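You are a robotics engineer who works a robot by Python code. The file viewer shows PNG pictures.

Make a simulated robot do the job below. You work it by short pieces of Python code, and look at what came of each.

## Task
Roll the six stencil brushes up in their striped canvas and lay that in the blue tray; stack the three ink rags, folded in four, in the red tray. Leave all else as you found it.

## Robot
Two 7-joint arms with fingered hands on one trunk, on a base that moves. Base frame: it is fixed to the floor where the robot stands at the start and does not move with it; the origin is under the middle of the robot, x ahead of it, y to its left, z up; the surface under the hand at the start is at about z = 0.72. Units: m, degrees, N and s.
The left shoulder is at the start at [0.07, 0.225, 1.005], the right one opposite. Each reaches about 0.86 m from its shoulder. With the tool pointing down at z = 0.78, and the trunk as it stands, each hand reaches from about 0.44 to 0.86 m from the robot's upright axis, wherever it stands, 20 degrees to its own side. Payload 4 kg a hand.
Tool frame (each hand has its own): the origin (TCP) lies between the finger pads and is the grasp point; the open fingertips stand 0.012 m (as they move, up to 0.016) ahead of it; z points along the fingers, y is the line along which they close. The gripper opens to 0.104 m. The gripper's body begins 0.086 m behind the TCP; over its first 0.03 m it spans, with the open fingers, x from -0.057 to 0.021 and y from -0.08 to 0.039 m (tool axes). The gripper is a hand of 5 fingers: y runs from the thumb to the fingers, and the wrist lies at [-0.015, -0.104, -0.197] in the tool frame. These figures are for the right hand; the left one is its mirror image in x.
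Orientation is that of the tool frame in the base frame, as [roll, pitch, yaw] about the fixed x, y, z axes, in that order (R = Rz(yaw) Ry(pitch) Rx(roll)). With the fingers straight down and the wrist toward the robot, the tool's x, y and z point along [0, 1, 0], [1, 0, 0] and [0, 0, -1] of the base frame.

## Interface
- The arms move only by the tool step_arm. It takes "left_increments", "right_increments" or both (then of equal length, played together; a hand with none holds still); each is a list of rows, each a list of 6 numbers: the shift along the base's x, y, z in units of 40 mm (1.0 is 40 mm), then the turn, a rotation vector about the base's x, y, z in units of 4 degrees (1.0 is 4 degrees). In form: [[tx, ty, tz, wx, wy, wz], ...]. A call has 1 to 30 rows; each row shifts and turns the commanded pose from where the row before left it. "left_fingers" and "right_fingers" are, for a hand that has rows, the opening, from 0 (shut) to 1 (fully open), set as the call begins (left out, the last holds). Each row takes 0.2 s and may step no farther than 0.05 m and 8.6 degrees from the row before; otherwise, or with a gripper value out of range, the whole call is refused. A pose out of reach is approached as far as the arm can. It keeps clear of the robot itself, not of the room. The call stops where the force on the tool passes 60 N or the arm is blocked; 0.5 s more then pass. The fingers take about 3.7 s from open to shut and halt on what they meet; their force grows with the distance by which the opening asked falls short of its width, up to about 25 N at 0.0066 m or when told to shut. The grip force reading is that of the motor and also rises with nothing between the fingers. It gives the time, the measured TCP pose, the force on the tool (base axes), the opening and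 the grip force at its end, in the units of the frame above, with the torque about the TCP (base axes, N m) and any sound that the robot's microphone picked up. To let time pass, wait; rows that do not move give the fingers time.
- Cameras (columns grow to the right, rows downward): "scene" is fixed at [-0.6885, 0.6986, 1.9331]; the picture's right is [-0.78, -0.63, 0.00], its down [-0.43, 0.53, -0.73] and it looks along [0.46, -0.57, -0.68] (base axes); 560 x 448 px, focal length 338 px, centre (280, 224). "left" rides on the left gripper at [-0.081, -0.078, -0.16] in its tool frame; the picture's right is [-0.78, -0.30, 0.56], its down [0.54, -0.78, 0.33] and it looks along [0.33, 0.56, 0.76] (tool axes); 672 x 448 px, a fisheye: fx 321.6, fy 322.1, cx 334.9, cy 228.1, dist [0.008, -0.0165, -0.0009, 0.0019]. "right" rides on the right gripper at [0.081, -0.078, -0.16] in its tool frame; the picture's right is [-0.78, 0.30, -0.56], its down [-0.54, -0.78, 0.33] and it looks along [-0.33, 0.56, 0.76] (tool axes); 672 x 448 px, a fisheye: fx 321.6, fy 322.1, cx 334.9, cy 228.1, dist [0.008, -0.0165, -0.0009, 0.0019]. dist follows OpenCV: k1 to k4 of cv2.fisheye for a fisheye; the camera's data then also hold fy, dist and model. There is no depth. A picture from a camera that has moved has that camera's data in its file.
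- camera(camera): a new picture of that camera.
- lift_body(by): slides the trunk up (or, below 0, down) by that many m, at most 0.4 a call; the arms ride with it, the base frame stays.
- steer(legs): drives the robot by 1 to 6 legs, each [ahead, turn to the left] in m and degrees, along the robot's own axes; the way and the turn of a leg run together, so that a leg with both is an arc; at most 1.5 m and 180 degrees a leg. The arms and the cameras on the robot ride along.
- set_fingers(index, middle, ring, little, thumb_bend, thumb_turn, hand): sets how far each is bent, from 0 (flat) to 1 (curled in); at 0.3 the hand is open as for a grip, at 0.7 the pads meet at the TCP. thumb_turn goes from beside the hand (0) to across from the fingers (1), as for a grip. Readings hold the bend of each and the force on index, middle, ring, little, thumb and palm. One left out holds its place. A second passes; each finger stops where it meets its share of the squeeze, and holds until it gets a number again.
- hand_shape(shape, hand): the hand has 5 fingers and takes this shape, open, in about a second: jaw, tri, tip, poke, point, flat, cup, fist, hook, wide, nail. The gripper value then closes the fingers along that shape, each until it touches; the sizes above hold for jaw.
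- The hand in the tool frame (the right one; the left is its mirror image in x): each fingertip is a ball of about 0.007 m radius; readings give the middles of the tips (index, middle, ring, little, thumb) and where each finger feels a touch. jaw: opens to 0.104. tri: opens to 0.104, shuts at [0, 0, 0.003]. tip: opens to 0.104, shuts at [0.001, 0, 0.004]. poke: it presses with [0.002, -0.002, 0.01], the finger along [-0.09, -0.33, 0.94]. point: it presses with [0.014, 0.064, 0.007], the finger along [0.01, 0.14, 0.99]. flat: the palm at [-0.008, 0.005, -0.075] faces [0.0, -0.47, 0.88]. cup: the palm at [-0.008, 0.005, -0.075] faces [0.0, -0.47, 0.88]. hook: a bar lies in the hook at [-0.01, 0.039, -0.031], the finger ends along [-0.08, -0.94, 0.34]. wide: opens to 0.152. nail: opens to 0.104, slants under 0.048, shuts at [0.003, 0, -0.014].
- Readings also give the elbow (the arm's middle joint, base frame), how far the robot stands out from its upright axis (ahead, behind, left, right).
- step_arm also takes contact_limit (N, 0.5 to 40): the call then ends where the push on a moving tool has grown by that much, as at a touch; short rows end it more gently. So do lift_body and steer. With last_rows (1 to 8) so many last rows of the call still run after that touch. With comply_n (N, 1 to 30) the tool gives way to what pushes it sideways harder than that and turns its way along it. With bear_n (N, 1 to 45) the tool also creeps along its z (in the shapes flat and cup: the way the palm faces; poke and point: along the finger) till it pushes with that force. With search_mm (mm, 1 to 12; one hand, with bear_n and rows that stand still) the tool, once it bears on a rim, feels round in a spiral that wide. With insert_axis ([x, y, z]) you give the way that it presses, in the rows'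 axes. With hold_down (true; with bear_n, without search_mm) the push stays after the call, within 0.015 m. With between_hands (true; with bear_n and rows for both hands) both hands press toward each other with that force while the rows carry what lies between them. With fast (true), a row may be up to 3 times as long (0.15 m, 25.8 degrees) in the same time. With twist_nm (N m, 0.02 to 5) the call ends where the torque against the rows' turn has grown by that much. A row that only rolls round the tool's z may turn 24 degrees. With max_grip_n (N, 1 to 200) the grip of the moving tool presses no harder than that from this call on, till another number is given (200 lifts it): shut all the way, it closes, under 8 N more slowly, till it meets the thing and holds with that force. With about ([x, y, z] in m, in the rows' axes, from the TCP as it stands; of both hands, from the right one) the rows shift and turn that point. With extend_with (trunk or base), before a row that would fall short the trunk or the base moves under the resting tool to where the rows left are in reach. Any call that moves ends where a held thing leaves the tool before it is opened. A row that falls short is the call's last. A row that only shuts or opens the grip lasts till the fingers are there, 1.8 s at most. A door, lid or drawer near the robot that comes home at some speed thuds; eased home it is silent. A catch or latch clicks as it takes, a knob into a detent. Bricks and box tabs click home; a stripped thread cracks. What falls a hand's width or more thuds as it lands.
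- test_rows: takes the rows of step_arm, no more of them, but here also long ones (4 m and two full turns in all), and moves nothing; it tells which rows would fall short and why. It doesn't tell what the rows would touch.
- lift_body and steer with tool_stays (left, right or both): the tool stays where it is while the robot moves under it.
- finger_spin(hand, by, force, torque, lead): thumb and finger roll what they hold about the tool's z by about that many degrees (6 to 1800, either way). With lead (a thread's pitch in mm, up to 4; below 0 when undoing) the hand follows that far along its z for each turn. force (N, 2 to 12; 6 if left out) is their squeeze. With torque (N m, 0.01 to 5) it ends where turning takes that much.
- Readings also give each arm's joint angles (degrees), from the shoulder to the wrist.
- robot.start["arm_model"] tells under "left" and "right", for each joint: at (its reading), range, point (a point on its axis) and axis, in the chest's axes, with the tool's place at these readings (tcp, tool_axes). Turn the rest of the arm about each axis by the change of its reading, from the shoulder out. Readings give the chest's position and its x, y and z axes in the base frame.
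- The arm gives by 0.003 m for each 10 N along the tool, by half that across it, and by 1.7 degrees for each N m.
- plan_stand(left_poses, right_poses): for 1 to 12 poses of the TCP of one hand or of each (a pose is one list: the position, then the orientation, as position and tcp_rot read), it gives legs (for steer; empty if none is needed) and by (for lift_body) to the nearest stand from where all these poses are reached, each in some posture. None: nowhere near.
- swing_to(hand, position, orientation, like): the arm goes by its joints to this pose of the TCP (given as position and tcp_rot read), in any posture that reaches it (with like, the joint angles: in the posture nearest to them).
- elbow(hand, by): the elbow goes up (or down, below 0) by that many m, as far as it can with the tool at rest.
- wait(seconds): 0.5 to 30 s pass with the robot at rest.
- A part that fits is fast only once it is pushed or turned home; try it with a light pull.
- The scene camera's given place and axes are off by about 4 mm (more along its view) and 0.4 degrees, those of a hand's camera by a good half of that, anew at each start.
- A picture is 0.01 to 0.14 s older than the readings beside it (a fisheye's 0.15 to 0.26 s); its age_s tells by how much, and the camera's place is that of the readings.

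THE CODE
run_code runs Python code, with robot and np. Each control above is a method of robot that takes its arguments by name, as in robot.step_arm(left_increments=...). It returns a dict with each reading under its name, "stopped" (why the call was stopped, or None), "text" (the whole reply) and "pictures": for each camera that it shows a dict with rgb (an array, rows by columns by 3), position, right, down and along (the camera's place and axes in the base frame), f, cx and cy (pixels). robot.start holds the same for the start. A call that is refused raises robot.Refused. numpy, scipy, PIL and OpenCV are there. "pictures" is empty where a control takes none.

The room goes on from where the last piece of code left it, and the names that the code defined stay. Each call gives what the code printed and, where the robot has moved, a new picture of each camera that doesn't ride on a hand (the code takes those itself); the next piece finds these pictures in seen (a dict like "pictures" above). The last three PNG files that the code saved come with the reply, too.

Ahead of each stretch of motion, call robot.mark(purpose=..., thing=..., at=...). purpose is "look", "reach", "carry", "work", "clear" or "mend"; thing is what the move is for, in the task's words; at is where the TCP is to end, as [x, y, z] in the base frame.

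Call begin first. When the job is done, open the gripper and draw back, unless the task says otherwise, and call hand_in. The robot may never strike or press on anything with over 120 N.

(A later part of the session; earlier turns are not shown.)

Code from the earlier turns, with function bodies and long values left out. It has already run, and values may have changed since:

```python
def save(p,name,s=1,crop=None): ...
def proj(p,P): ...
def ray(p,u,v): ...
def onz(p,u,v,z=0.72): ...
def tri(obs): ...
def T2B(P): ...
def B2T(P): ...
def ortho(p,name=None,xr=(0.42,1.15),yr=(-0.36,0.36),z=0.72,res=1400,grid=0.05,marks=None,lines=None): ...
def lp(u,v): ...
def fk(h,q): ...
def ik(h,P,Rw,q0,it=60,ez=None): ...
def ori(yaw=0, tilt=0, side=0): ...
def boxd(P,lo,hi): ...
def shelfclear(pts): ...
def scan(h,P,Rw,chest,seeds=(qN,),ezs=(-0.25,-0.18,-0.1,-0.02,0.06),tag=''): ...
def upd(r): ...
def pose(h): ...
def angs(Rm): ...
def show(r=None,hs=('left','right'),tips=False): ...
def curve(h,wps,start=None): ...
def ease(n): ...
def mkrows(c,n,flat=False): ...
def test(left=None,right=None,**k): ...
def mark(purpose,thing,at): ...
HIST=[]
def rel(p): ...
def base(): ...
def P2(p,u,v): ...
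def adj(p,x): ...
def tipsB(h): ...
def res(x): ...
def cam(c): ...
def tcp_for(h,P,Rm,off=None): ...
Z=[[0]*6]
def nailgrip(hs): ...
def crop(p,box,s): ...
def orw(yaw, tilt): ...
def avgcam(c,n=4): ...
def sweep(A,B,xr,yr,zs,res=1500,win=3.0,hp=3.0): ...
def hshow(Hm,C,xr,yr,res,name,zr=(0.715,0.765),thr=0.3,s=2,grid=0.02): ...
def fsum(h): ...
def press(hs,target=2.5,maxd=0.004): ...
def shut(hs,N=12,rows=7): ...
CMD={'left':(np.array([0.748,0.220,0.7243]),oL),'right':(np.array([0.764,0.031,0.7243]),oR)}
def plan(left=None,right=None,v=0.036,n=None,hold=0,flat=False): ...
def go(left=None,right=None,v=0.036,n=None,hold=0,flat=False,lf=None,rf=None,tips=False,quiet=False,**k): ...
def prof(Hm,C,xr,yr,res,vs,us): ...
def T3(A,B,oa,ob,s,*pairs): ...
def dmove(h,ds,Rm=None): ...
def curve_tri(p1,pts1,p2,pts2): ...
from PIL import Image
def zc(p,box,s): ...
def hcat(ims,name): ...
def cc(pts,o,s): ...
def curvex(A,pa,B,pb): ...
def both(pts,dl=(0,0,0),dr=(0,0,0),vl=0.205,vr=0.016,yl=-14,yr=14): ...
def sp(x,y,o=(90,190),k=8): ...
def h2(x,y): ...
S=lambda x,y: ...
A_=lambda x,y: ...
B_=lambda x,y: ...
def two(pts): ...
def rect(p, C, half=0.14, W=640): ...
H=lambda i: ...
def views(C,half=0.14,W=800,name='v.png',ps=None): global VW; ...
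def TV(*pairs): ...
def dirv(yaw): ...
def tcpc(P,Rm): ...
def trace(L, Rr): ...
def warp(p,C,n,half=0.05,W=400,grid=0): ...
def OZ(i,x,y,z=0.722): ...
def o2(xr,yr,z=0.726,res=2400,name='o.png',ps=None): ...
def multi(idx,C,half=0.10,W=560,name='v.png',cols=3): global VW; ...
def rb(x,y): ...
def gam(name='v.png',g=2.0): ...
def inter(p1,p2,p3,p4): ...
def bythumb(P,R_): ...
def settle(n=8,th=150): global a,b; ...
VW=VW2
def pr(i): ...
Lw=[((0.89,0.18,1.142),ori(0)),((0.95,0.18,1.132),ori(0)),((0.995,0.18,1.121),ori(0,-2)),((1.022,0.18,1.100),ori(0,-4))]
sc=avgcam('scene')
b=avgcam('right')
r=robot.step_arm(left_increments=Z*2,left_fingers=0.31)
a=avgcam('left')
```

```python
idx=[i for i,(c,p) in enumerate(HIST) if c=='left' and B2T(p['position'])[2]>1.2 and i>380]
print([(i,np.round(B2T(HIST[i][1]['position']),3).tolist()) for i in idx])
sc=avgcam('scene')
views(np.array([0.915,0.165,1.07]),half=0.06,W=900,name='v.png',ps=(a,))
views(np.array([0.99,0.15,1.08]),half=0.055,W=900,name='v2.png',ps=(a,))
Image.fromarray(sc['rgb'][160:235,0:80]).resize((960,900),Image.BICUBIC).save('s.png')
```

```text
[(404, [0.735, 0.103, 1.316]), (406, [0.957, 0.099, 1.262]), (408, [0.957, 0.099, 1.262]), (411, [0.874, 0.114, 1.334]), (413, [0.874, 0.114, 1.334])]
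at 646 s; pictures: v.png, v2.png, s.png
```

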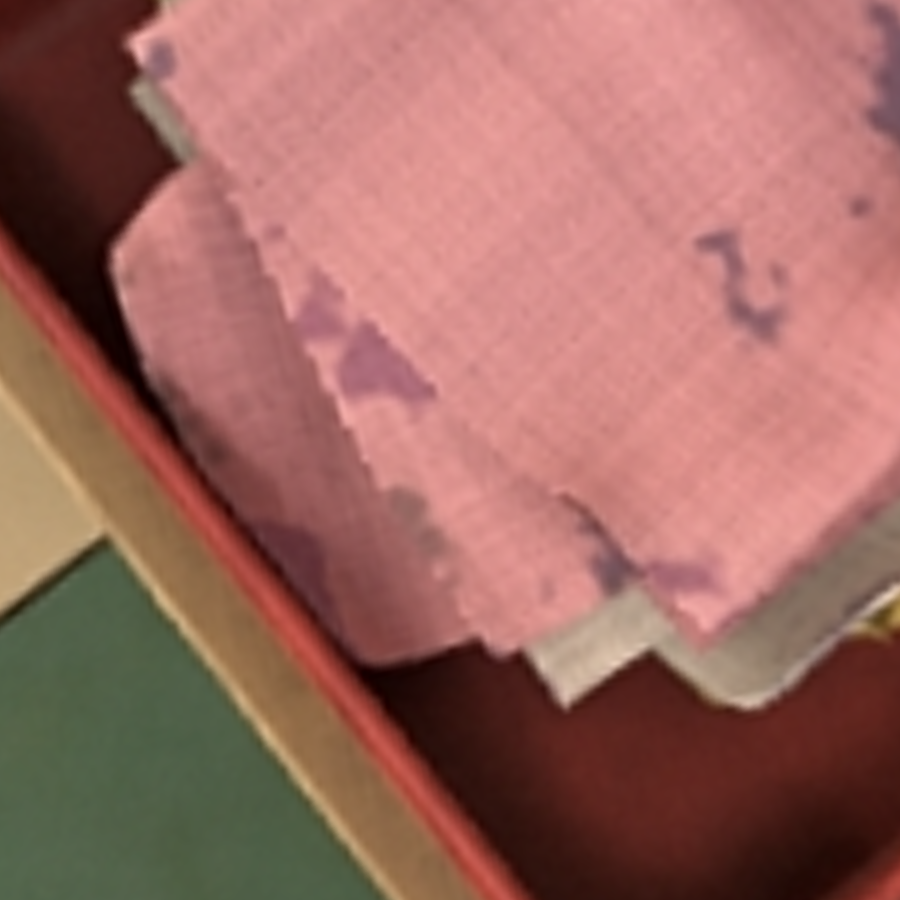

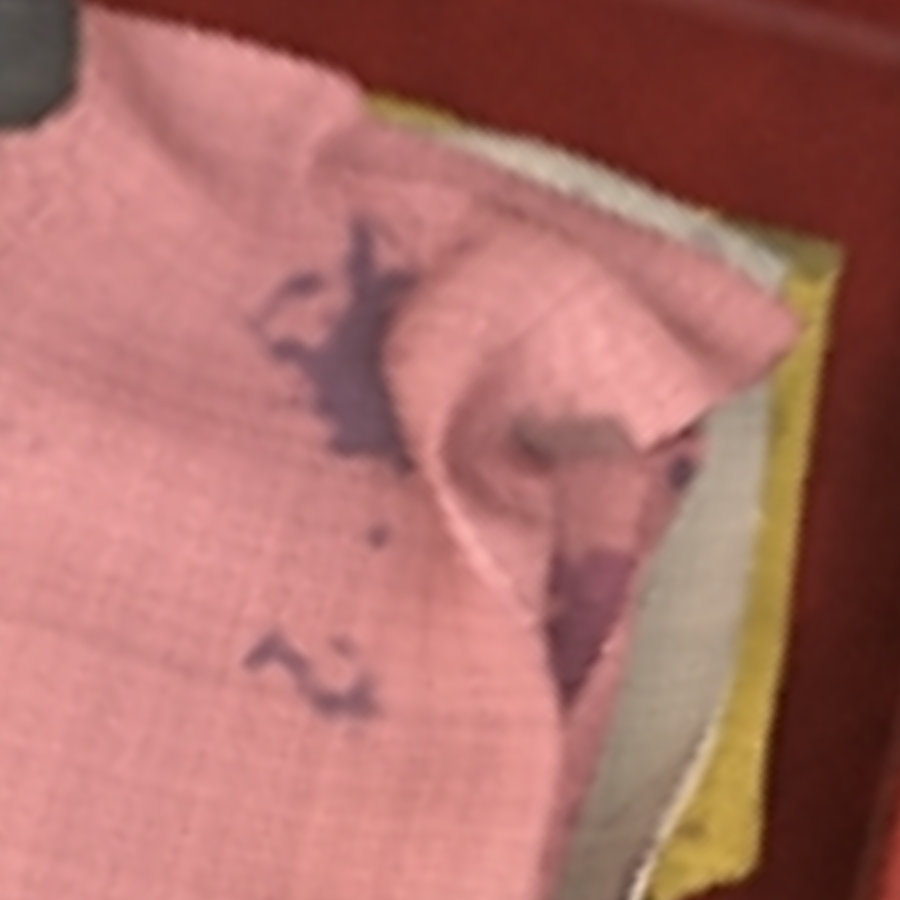

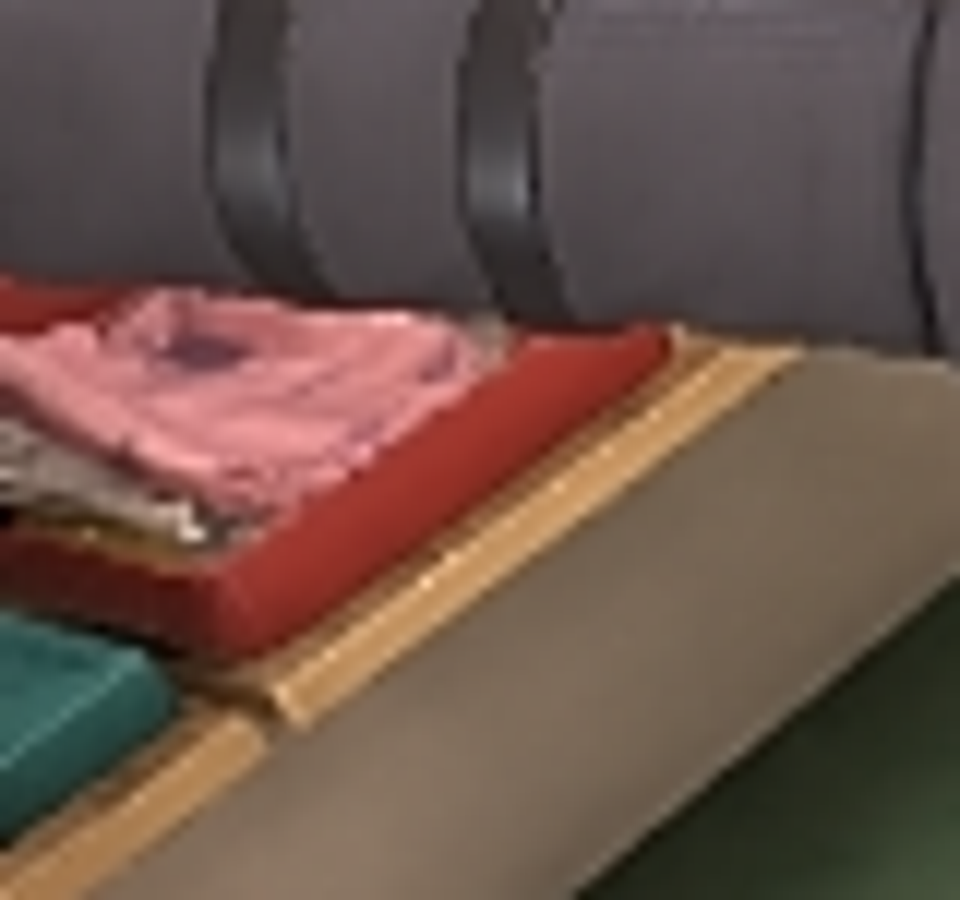

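```python
for i in range(394,416):
    if i<len(HIST): print(i,HIST[i][0],np.round(B2T(HIST[i][1]['position']),3))
```

```text
394 left [0.694 0.09  0.888]
395 right [ 0.624 -0.075  1.   ]
396 left [0.694 0.091 0.914]
397 right [ 0.625 -0.075  0.999]
398 left [0.694 0.09  0.951]
399 right [ 0.625 -0.074  0.999]
400 left [0.693 0.09  1.035]
401 right [ 0.626 -0.075  0.999]
402 left [0.693 0.09  1.035]
403 right [ 0.626 -0.075  0.999]
404 left [0.735 0.103 1.316]
405 right [ 0.625 -0.075  1.259]
406 left [0.957 0.099 1.262]
407 right [ 0.625 -0.074  1.259]
408 left [0.957 0.099 1.262]
409 scene [-0.403  0.894  1.933]
410 right [ 0.625 -0.074  1.259]
411 left [0.874 0.114 1.334]
412 right [ 0.625 -0.075  1.26 ]
413 left [0.874 0.114 1.334]
414 scene [-0.403  0.894  1.933]
at 646 s; pictures: none, as the robot has not moved
```

```python
i1,b1=rect(HIST[403][1],np.array([0.78,0.018,0.81]),0.10,800)
i2,b2=rect(HIST[405][1],np.array([0.822,0.172,1.06]),0.10,800)
i3,b3=rect(HIST[404][1],np.array([0.822,0.172,1.10]),0.10,800)
hcat([i1,i2],'h1.png')
i4,b4=rect(HIST[408][1],np.array([0.96,0.19,1.08]),0.10,800)
hcat([i3,i4],'h2.png')
```

```text
at 646 s; pictures: h1.png, h2.png
```

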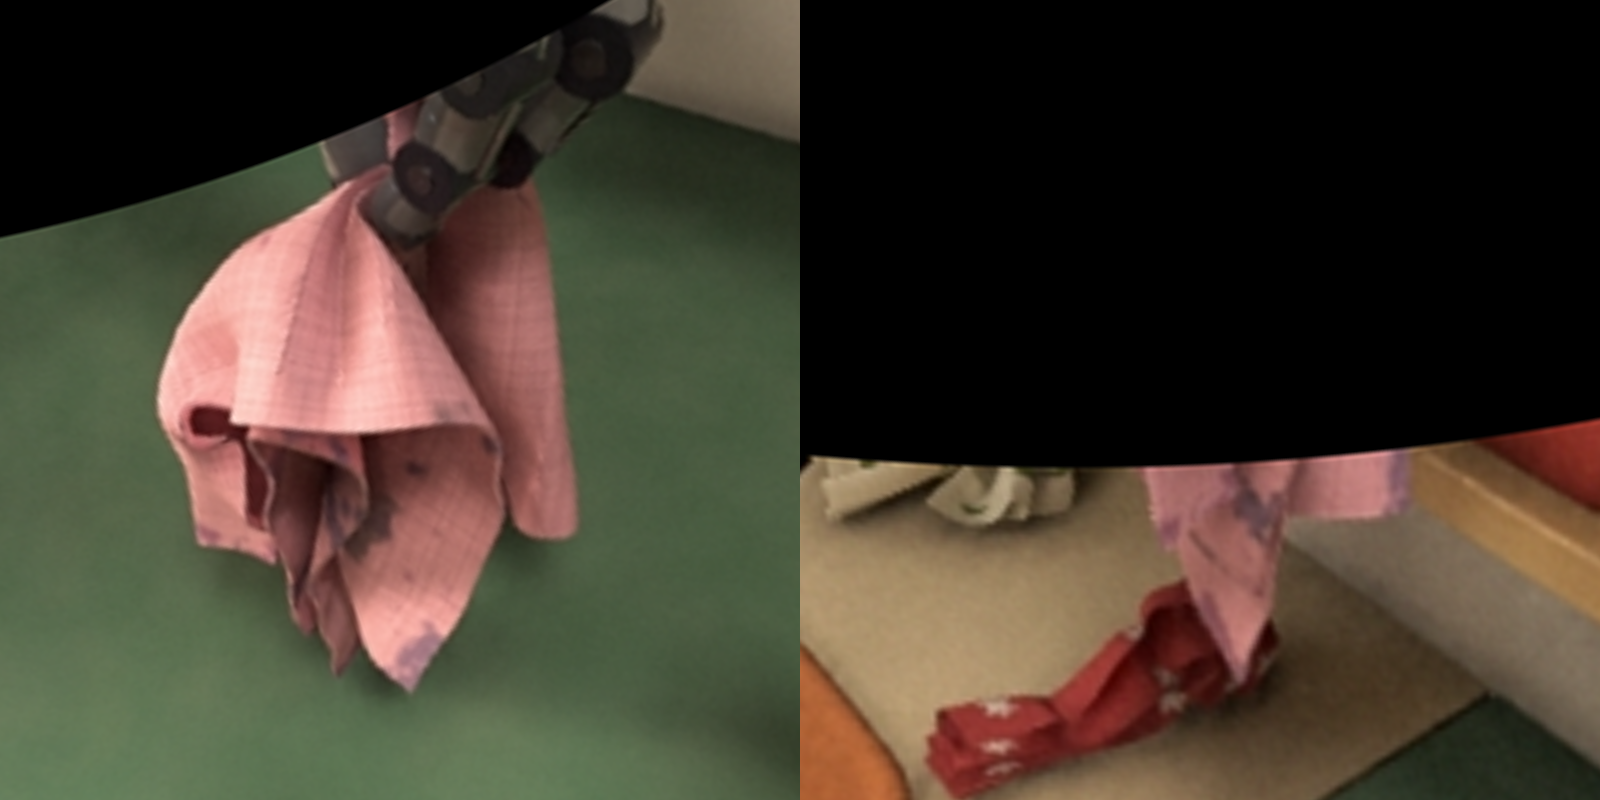

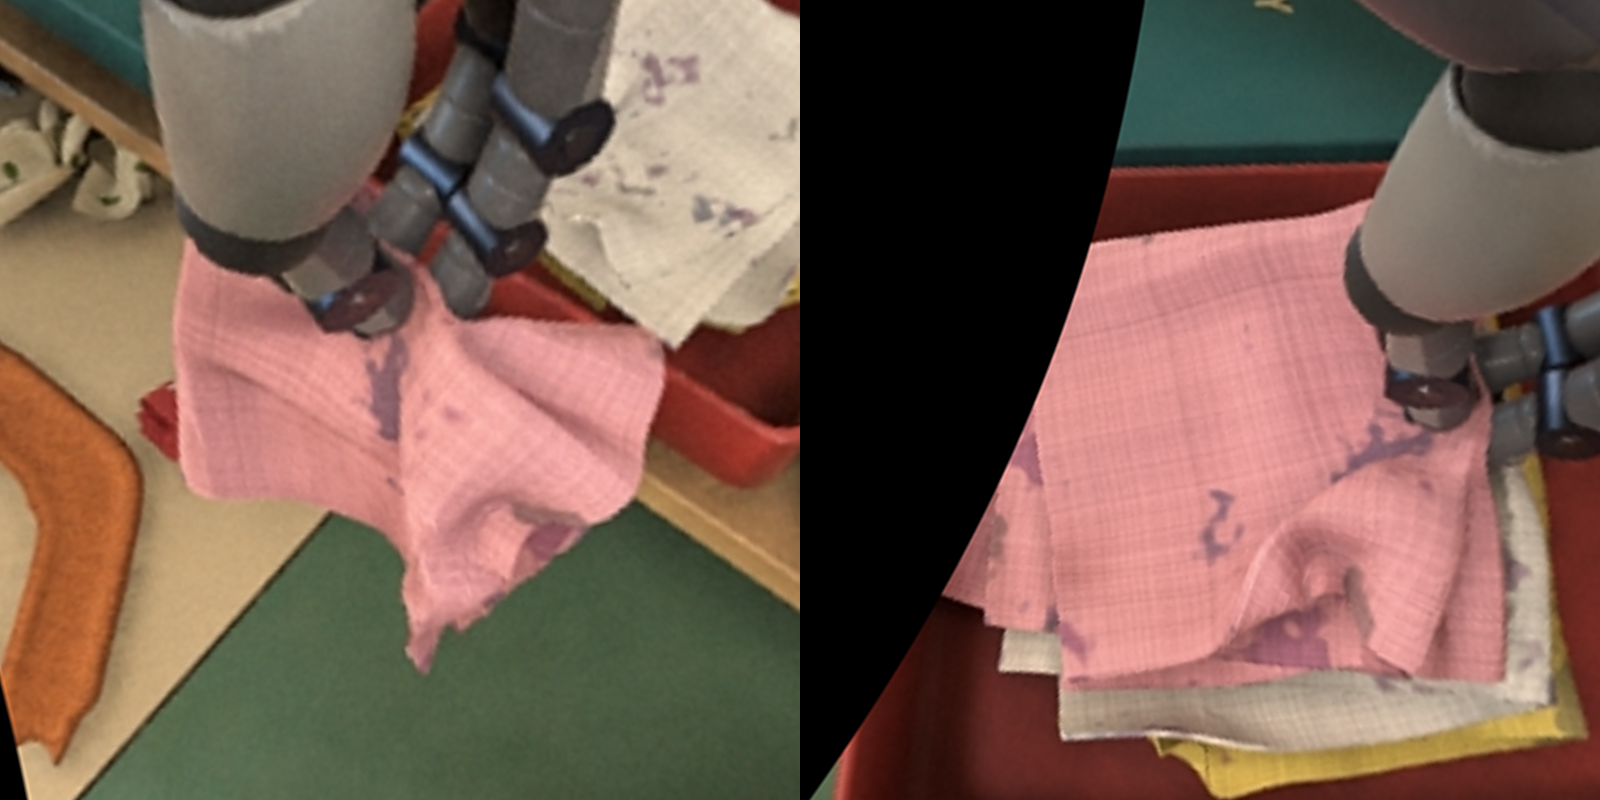

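```python
p1=np.array([0.7801,0.0182,0.8799]);R1_=ori(-85.4,1.1);p2=np.array([0.8219,0.1716,1.1588]);R2_=ori(-8.2,0.2)
def rayt(C,half,W,pic,x,y,p,R):
    c=pic['position'];d=T2B(C)-c;d/=np.linalg.norm(d);r=np.cross(d,[0,0,1.]);r/=np.linalg.norm(r);dn=np.cross(d,r)
    P=T2B(C)+((x+.5)/W*2*half-half)*r+((y+.5)/W*2*half-half)*dn
    o=R.T@(B2T(c)-p);e=R.T@(B2T(P)-p)-o
    return o,e/np.linalg.norm(e)
def meet(r1,r2):
    (o1,d1),(o2_,d2)=r1,r2
    t=np.linalg.lstsq(np.c_[d1,-d2],o2_-o1,rcond=None)[0]
    A_=o1+t[0]*d1;B_=o2_+t[1]*d2
    return np.round((A_+B_)/2,3),round(float(np.linalg.norm(A_-B_)),4)
V1={'TR':(410,690),'NR':(340,675),'NL':(305,632),'TL':(200,545),'x':(275,562),'far':(575,530),'far2':(520,535)}
V2={'tip':(438,680),'flap':(608,510),'l':(370,548)}
for k2,q2 in V2.items():
    for k1,q1 in V1.items():
        print(k2,k1,meet(rayt(np.array([0.78,0.018,0.81]),0.1,800,HIST[403][1],*q1,p1,R1_),rayt(np.array([0.822,0.172,1.06]),0.1,800,HIST[405][1],*q2,p2,R2_)))
```

```text
tip TR (array([-0.012,  0.006,  0.188]), 0.0033)
tip NR (array([-0.03 , -0.008,  0.164]), 0.0015)
tip NL (array([-0.036, -0.016,  0.15 ]), 0.0136)
tip TL (array([-0.055, -0.035,  0.113]), 0.0349)
tip x (array([-0.038, -0.024,  0.133]), 0.0326)
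tip far (array([0.064, 0.034, 0.228]), 0.0572)
tip far2 (array([0.04 , 0.02 , 0.206]), 0.0516)
flap TR (array([-0.051,  0.026,  0.11 ]), 0.0003)
flap NR (array([-0.063,  0.015,  0.096]), 0.0038)
flap NL (array([-0.066,  0.008,  0.088]), 0.013)
flap TL (array([-0.078, -0.01 ,  0.065]), 0.0298)
flap x (array([-0.067,  0.   ,  0.077]), 0.0277)
flap far (array([-0.002,  0.049,  0.128]), 0.0434)
flap far2 (array([-0.016,  0.038,  0.117]), 0.0402)
l TR (array([-0.011,  0.003,  0.154]), 0.0401)
l NR (array([-0.027, -0.01 ,  0.136]), 0.0329)
l NL (array([-0.03 , -0.018,  0.127]), 0.0203)
l TL (array([-0.045, -0.036,  0.099]), 0.0037)
l x (array([-0.029, -0.025,  0.116]), 0.001)
l far (array([0.08 , 0.031, 0.208]), 0.0082)
l far2 (array([0.054, 0.018, 0.186]), 0.0063)
at 646 s; pictures: none, as the robot has not moved
```

```python
for nm,q in (('far',(577,530)),('far2',(525,538)),('top',(530,190)),('mid',(555,330))):
    o,d=rayt(np.array([0.78,0.018,0.81]),0.1,800,HIST[403][1],*q,p1,R1_)
    print(nm,[(np.round(o+t*d,3).tolist(),round(float(np.linalg.norm(o+t*d)),3)) for t in (0.24,0.26,0.28,0.30,0.32)])
i1,b1=rect(HIST[403][1],np.array([0.82,0.0,0.80]),0.06,800)
i2,b2=rect(HIST[399][1],np.array([0.80,-0.02,0.75]),0.09,800)
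hcat([gam(i1,0.7) if False else i1,i2],'h1.png')
```

```text
far [([-0.018, 0.052, 0.072], 0.091), ([-0.006, 0.05, 0.088], 0.101), ([0.006, 0.047, 0.104], 0.114), ([0.018, 0.045, 0.119], 0.129), ([0.03, 0.042, 0.135], 0.145)]
far2 [([-0.023, 0.042, 0.074], 0.088), ([-0.012, 0.039, 0.09], 0.099), ([-0.0, 0.035, 0.106], 0.112), ([0.011, 0.032, 0.122], 0.127), ([0.023, 0.028, 0.138], 0.143)]
top [([0.026, 0.019, 0.018], 0.037), ([0.042, 0.014, 0.029], 0.053), ([0.057, 0.009, 0.041], 0.071), ([0.073, 0.004, 0.052], 0.09), ([0.089, -0.002, 0.063], 0.109)]
mid [([0.011, 0.033, 0.042], 0.055), ([0.025, 0.029, 0.055], 0.067), ([0.039, 0.025, 0.069], 0.083), ([0.054, 0.021, 0.082], 0.1), ([0.068, 0.017, 0.095], 0.118)]
at 646 s; pictures: h1.png
```

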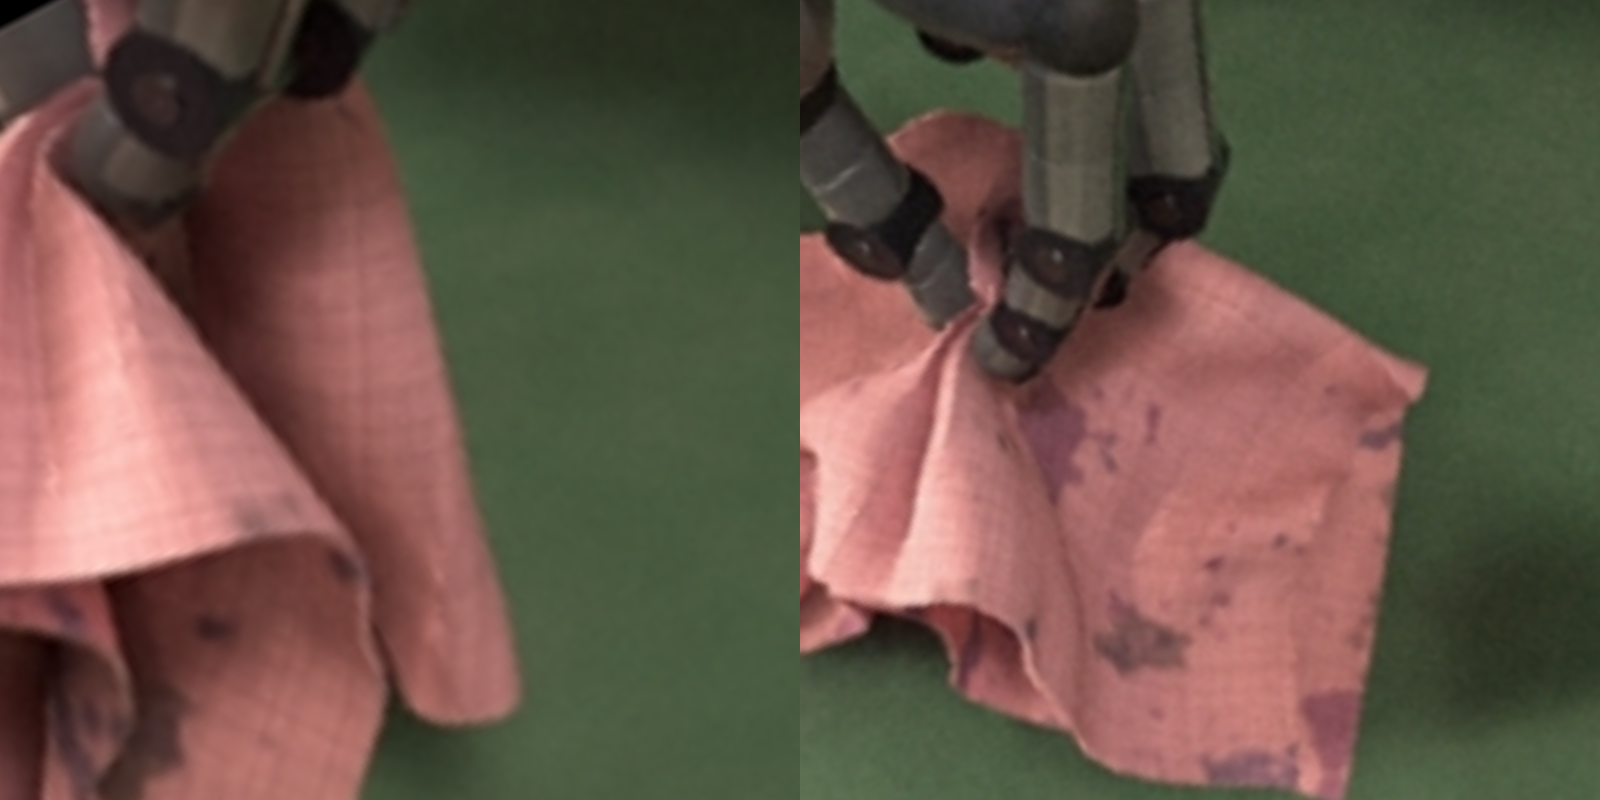

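```python
A0=a
Lw=[((0.975,0.192,1.165),ori(0,0)),((1.0,0.19,1.15),ori(0,-1)),((1.012,0.188,1.13),ori(0,-2))]
Rw=[((0.73,-0.11,1.135),ori(22,-1)),((0.79,-0.04,1.165),ori(40,3)),((0.84,0.0,1.17),ori(52,6))]
r=test(left=Lw,right=Rw,v=0.028)
print(pose('right')[0])
```

```text
10 rows: every row is in reach
[ 0.71247834 -0.14029821  1.0899    ]
at 646 s; pictures: scene
```

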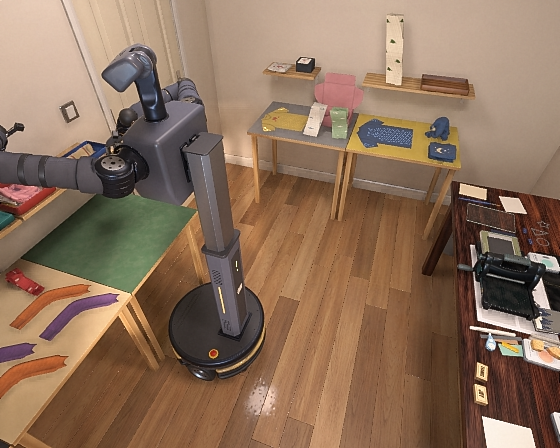

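```python
Rw=[((0.735,-0.115,1.135),ori(20,0)),((0.79,-0.06,1.17),ori(32,4)),((0.85,-0.025,1.18),ori(42,8))]
r=test(left=Lw,right=Rw,v=0.028)
if 'every row is in reach' in r['text']:
    mark('mend','pink ink rag',(1.012,0.188,1.13))
    go(left=Lw,right=Rw,v=0.028)
    a=avgcam('left');b=avgcam('right')
    hcat([Image.fromarray(a['rgb']),Image.fromarray(b['rgb'])],'raw.png')
    views(np.array([0.965,0.175,1.075]),half=0.11,W=900,name='v3.png')
```

```text
10 rows: every row is in reach
left [1.0122 0.1893 1.1299] [-0.3 -1.7 -0. ] F [4.1, 1.5, -2.6] w 0.0317 gf 0.2 [0.1, 0.0, 0.0, 0.0, 0.1, 0.1] q [  96   20 -108   54   81  -52   42] elb [0.64 0.35 1.37]
right [ 0.8493 -0.0248  1.18  ] [42.1  8.   0.2] F [-0.6, 1.2, -0.9] w 0.0388 gf 0.0 [0.1, 0.0, 0.0, 0.1, 0.0, 0.1] q [  88   39  -85  100 -107   52 -156] elb [ 0.59 -0.38  1.34]
t 648.4
at 648 s; pictures: scene, raw.png, v3.png
```

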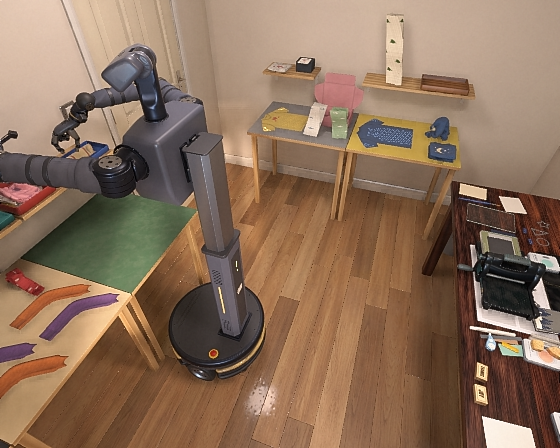

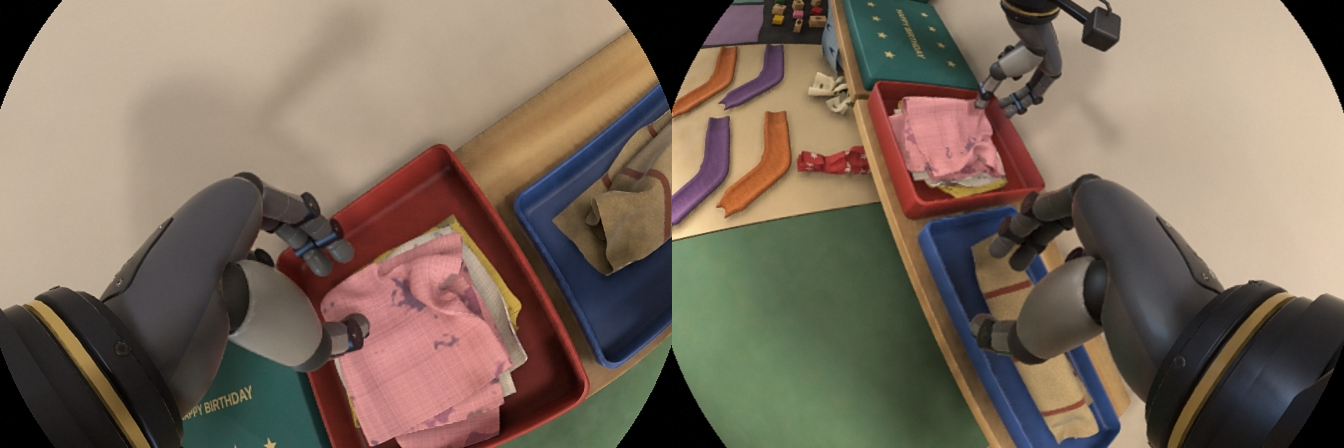

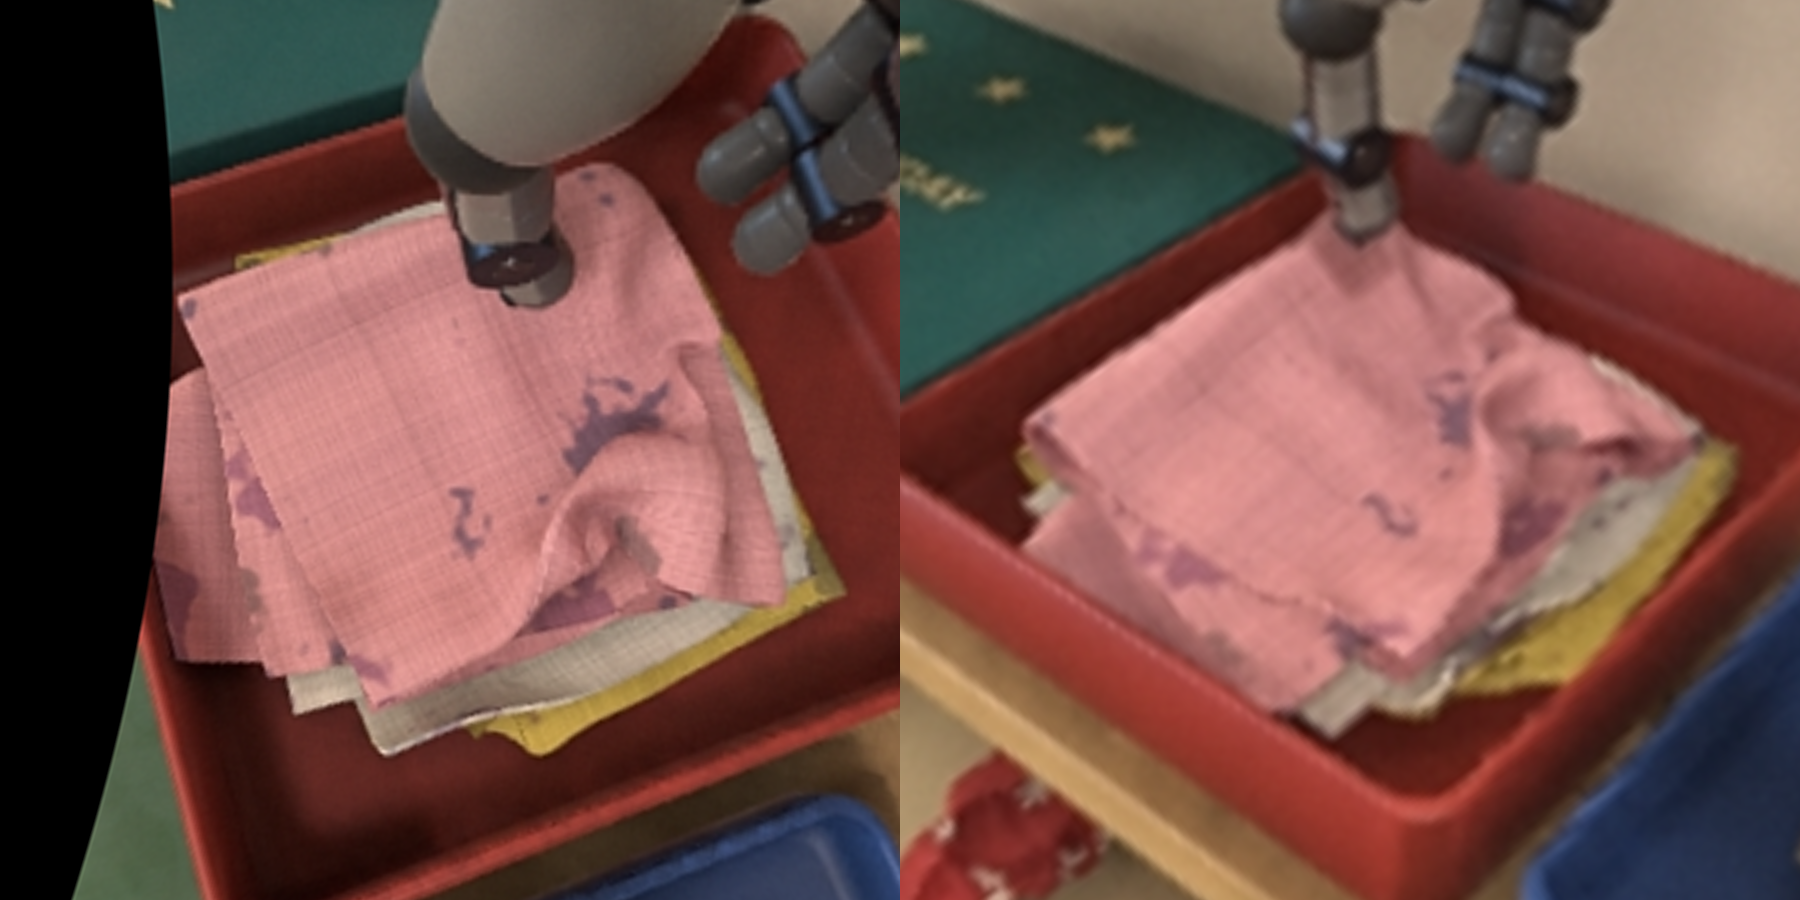

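```python
TV(('FL',178,298,1025,430),('TL',375,707,1400,668),('NL',272,678,1285,712),('kink',168,385,1022,545),('squig',462,520,1392,512),('stain',600,435,1450,415),
   ('notch',716,343,1515,308),('ridge',680,352,1470,345),('FRc',786,603,1692,452),('brown',636,545,1545,436),('purple',575,610,1530,530),('wcorner',297,713,1335,738),('ycorner',845,595,1736,450),('purp2',258,503,1188,570))
views(np.array([0.965,0.175,1.075]),half=0.11,W=900,name='v2.png',ps=(a,A0))
```

```text
FL [0.914  0.2343 1.0814] [-0.3  0.3]
TL [0.9268 0.1261 1.0613] [-1.3  2.1]
NL [0.9049 0.1415 1.0544] [-1.   1.4]
kink [0.9015 0.2245 1.0581] [-0.9  0.8]
squig [0.9627 0.1596 1.0649] [ 0. -0.]
stain [1.0025 0.1699 1.0658] [-1.4  2.4]
notch [1.0366 0.1772 1.0788] [0. 0.]
ridge [1.0311 0.1843 1.0661] [-1.6  2.8]
FRc [1.0276 0.1139 1.0675] [-0.5  1.3]
brown [0.9965 0.1379 1.079 ] [-0.8  1.5]
purple [0.9803 0.13   1.064 ] [-0.6  1.1]
wcorner [0.9082 0.131  1.051 ] [-0.2  0.4]
ycorner [1.0459 0.1107 1.0587] [-0.3  1.1]
purp2 [0.9158 0.1819 1.0653] [-0.6  0.8]
at 648 s; pictures: v2.png
```

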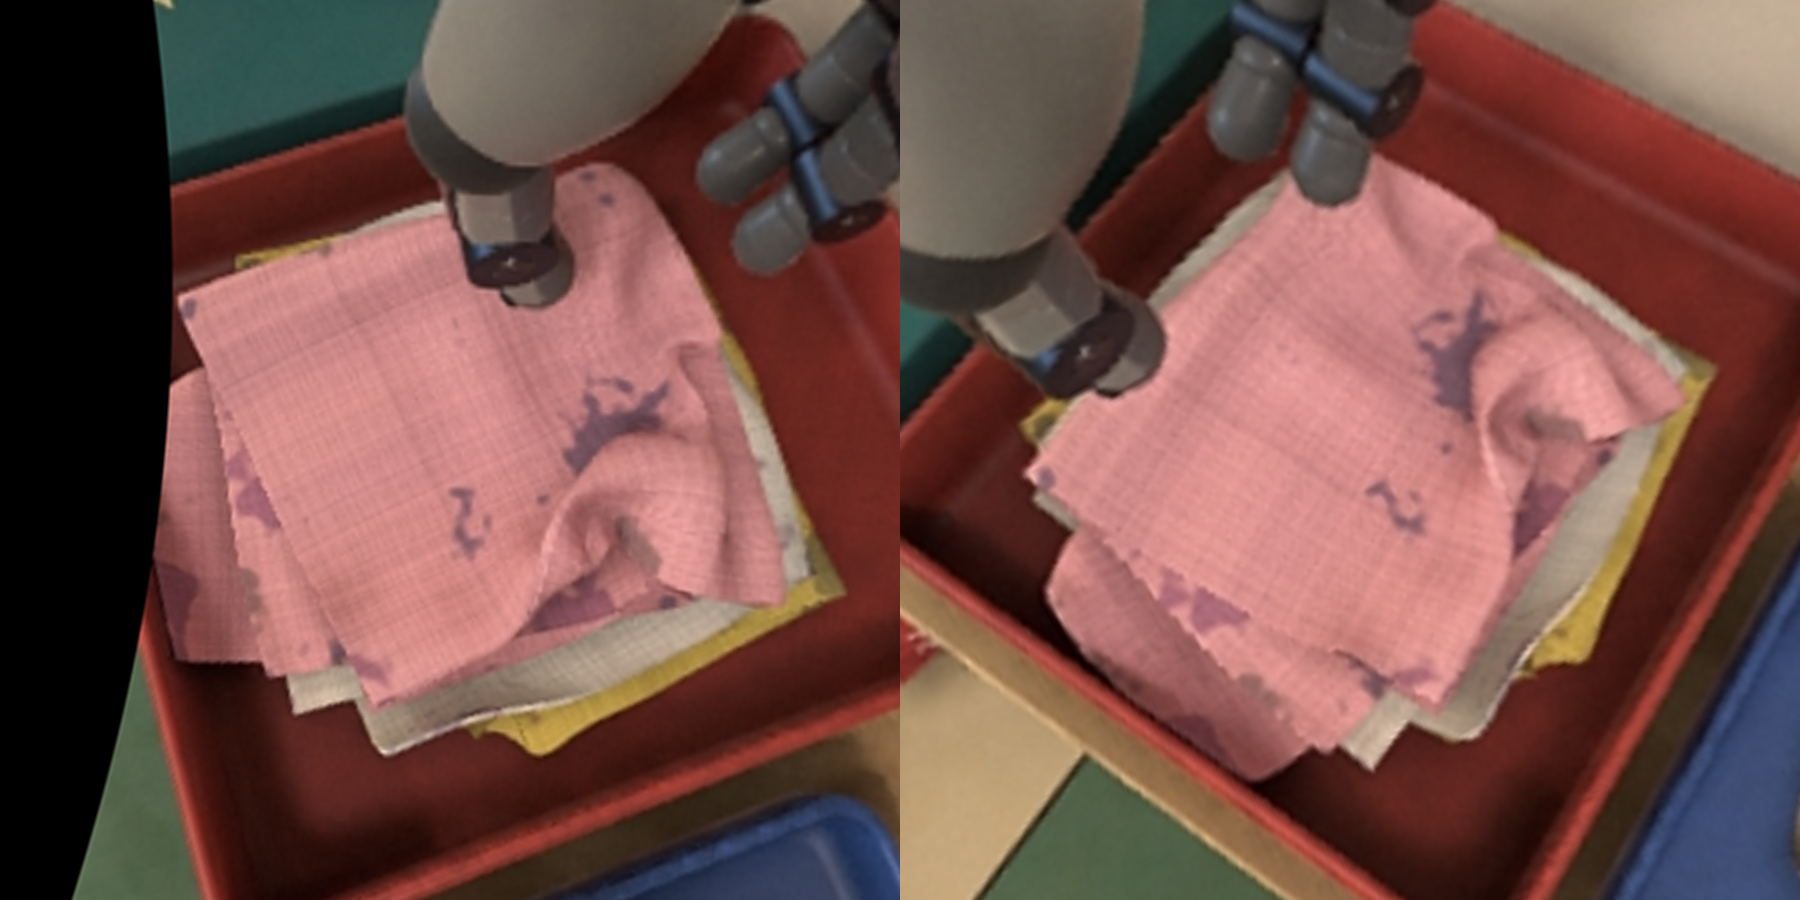

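```python
for i in range(306,313): print(i,HIST[i][0],np.round(B2T(HIST[i][1]['position']),3))
views(np.array([1.03,0.175,1.07]),half=0.06,W=600,name='v.png',ps=(a,A0,b));VWa=VW
```

```text
306 left [0.689 0.093 1.034]
307 right [ 0.639 -0.075  1.   ]
308 left [0.956 0.1   1.251]
309 left [0.854 0.11  1.323]
310 left [0.68  0.189 1.03 ]
311 right [ 0.639 -0.075  1.   ]
312 left [0.805 0.284 0.891]
at 648 s; pictures: v.png
```

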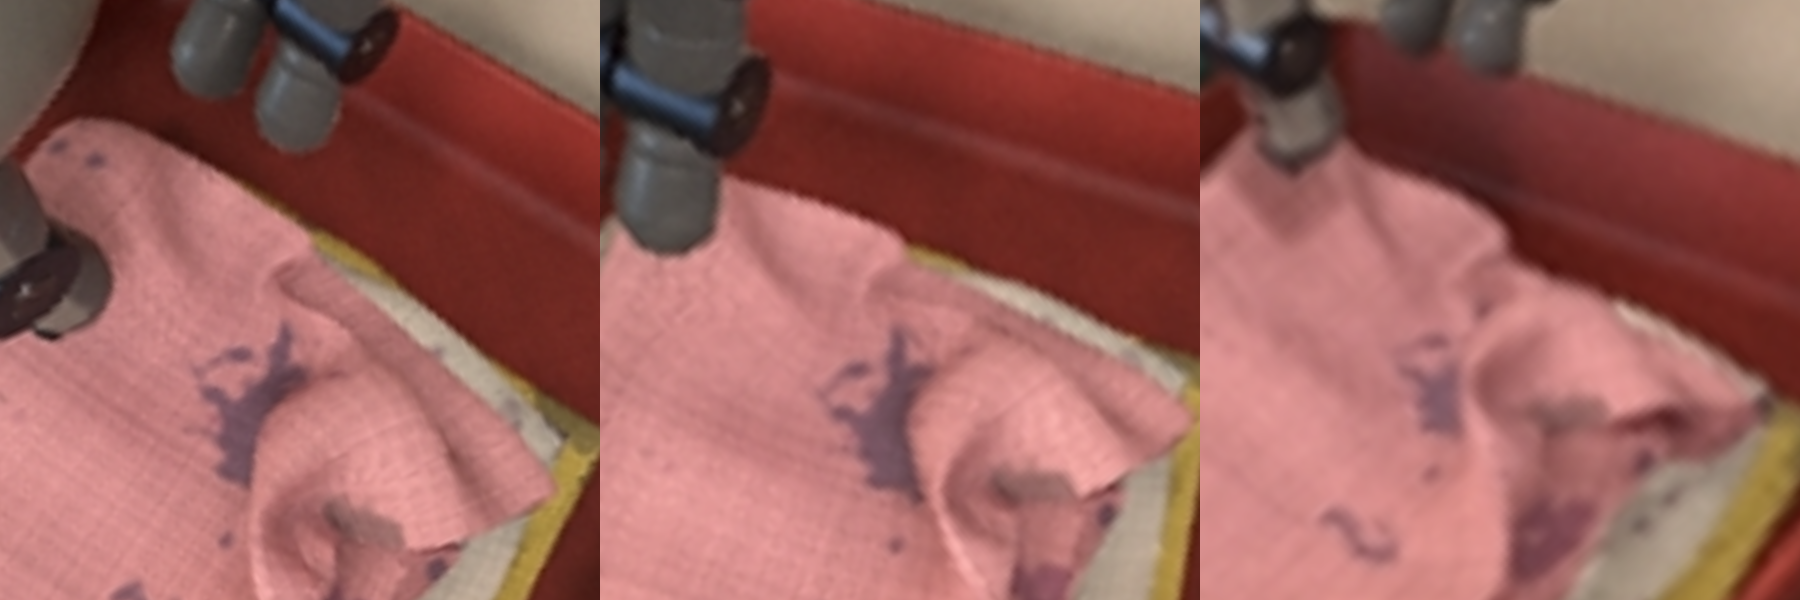

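```python
VW=VWa
TV(('wcorner',565,438,1185,385,1765,398),('notch',310,243,905,248,1507,245),('dimple',280,275,875,280,1475,272),('stain',286,325,893,328,1487,300))
views(np.array([0.985,0.18,1.065]),half=0.095,W=900,name='v2.png',ps=(HIST[309][1],HIST[404][1]))
```

```text
wcorner [1.0364 0.1173 1.0654] [1.2 1.9]
notch [1.0372 0.1775 1.0782] [1.2 0.3]
dimple [1.0298 0.1802 1.0747] [-0.2  0.6]
stain [1.0211 0.1723 1.0758] [0.1 0.8]
at 648 s; pictures: v2.png
```

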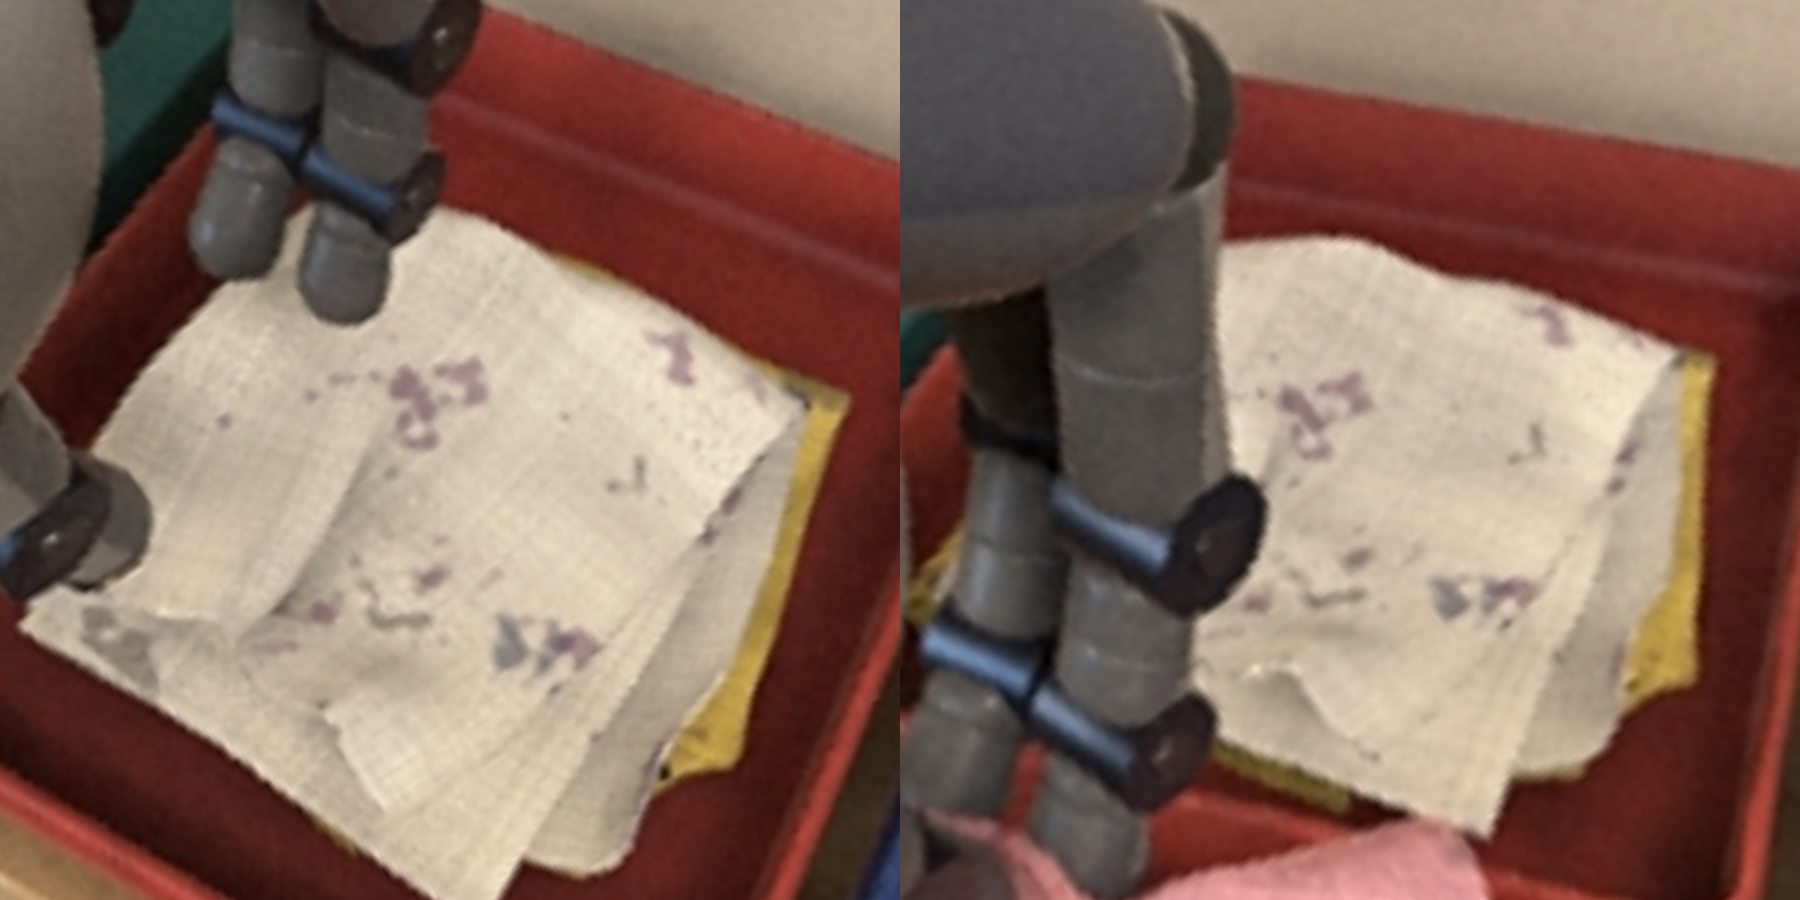

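```python
TV(('st',678,358,1555,325),('mid',555,265,1440,272),('peak',470,215,1360,240),('corner',805,402,1678,352),('st2',405,382,1293,400),('sq',635,478,1533,445),('TLw',385,812,1375,755),('NLw',470,915,1490,835))
```

```text
st [1.0177 0.1443 1.0819] [ 0.1 -0.1]
mid [1.0241 0.1737 1.0856] [ 2.2 -1.2]
peak [1.0223 0.1922 1.0922] [ 3.2 -1.4]
corner [1.0246 0.118  1.0753] [-0.2  0.1]
st2 [0.9942 0.1957 1.067 ] [ 0.1 -0.1]
sq [0.9968 0.1428 1.066 ] [-0.3  0.2]
TLw [0.9118 0.1534 1.0642] [ 0.8 -0.4]
NLw [0.9036 0.1307 1.0612] [ 1.4 -0.8]
at 648 s; pictures: none, as the robot has not moved
```

```python
Lw=[((0.985,0.192,1.16),ori(0,-1)),((0.88,0.20,1.18),ori(-4,0)),((0.76,0.21,1.18),ori(-8,0))]
Rw=[((0.83,-0.04,1.18),ori(38,7)),((0.79,-0.085,1.18),ori(28,5)),((0.75,-0.13,1.18),ori(20,4))]
r=test(left=Lw,right=Rw,v=0.028)
if 'every row is in reach' in r['text']:
    mark('clear','red tray with the ink rags',(0.76,0.21,1.18))
    go(left=Lw,right=Rw,v=0.028,lf=0.9,rf=0.9)
    a=avgcam('left');b=avgcam('right');sc=avgcam('scene')
    hcat([Image.fromarray(a['rgb']),Image.fromarray(b['rgb'])],'raw.png')
    hcat([rect(a,np.array([0.98,0.175,1.07]),0.13,800)[0],rect(b,np.array([0.98,-0.09,1.07]),0.2,800)[0]],'v3.png')
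    Image.fromarray(sc['rgb'][130:235,0:130]).resize((1040,840),Image.BICUBIC).save('s.png')
```

```text
12 rows: every row is in reach
left [0.7594 0.2089 1.1808] [-7.7 -0.3 -0.3] F [4.6, 3.0, -5.3] w 0.0933 gf 0.1 [0.0, 0.0, 0.1, 0.1, 0.0, 0.0] q [ 115   54 -113  125   66  -64   71] elb [0.52 0.51 1.43]
right [ 0.7503 -0.1301  1.1801] [20.1  3.8 -0. ] F [1.4, 1.0, -1.4] w 0.0938 gf 0.0 [0.0, 0.1, 0.0, 0.1, 0.0, 0.1] q [  92   59  -87  127 -118   67 -126] elb [ 0.51 -0.46  1.35]
t 651.2
at 651 s; pictures: scene, raw.png, v3.png, s.png
```

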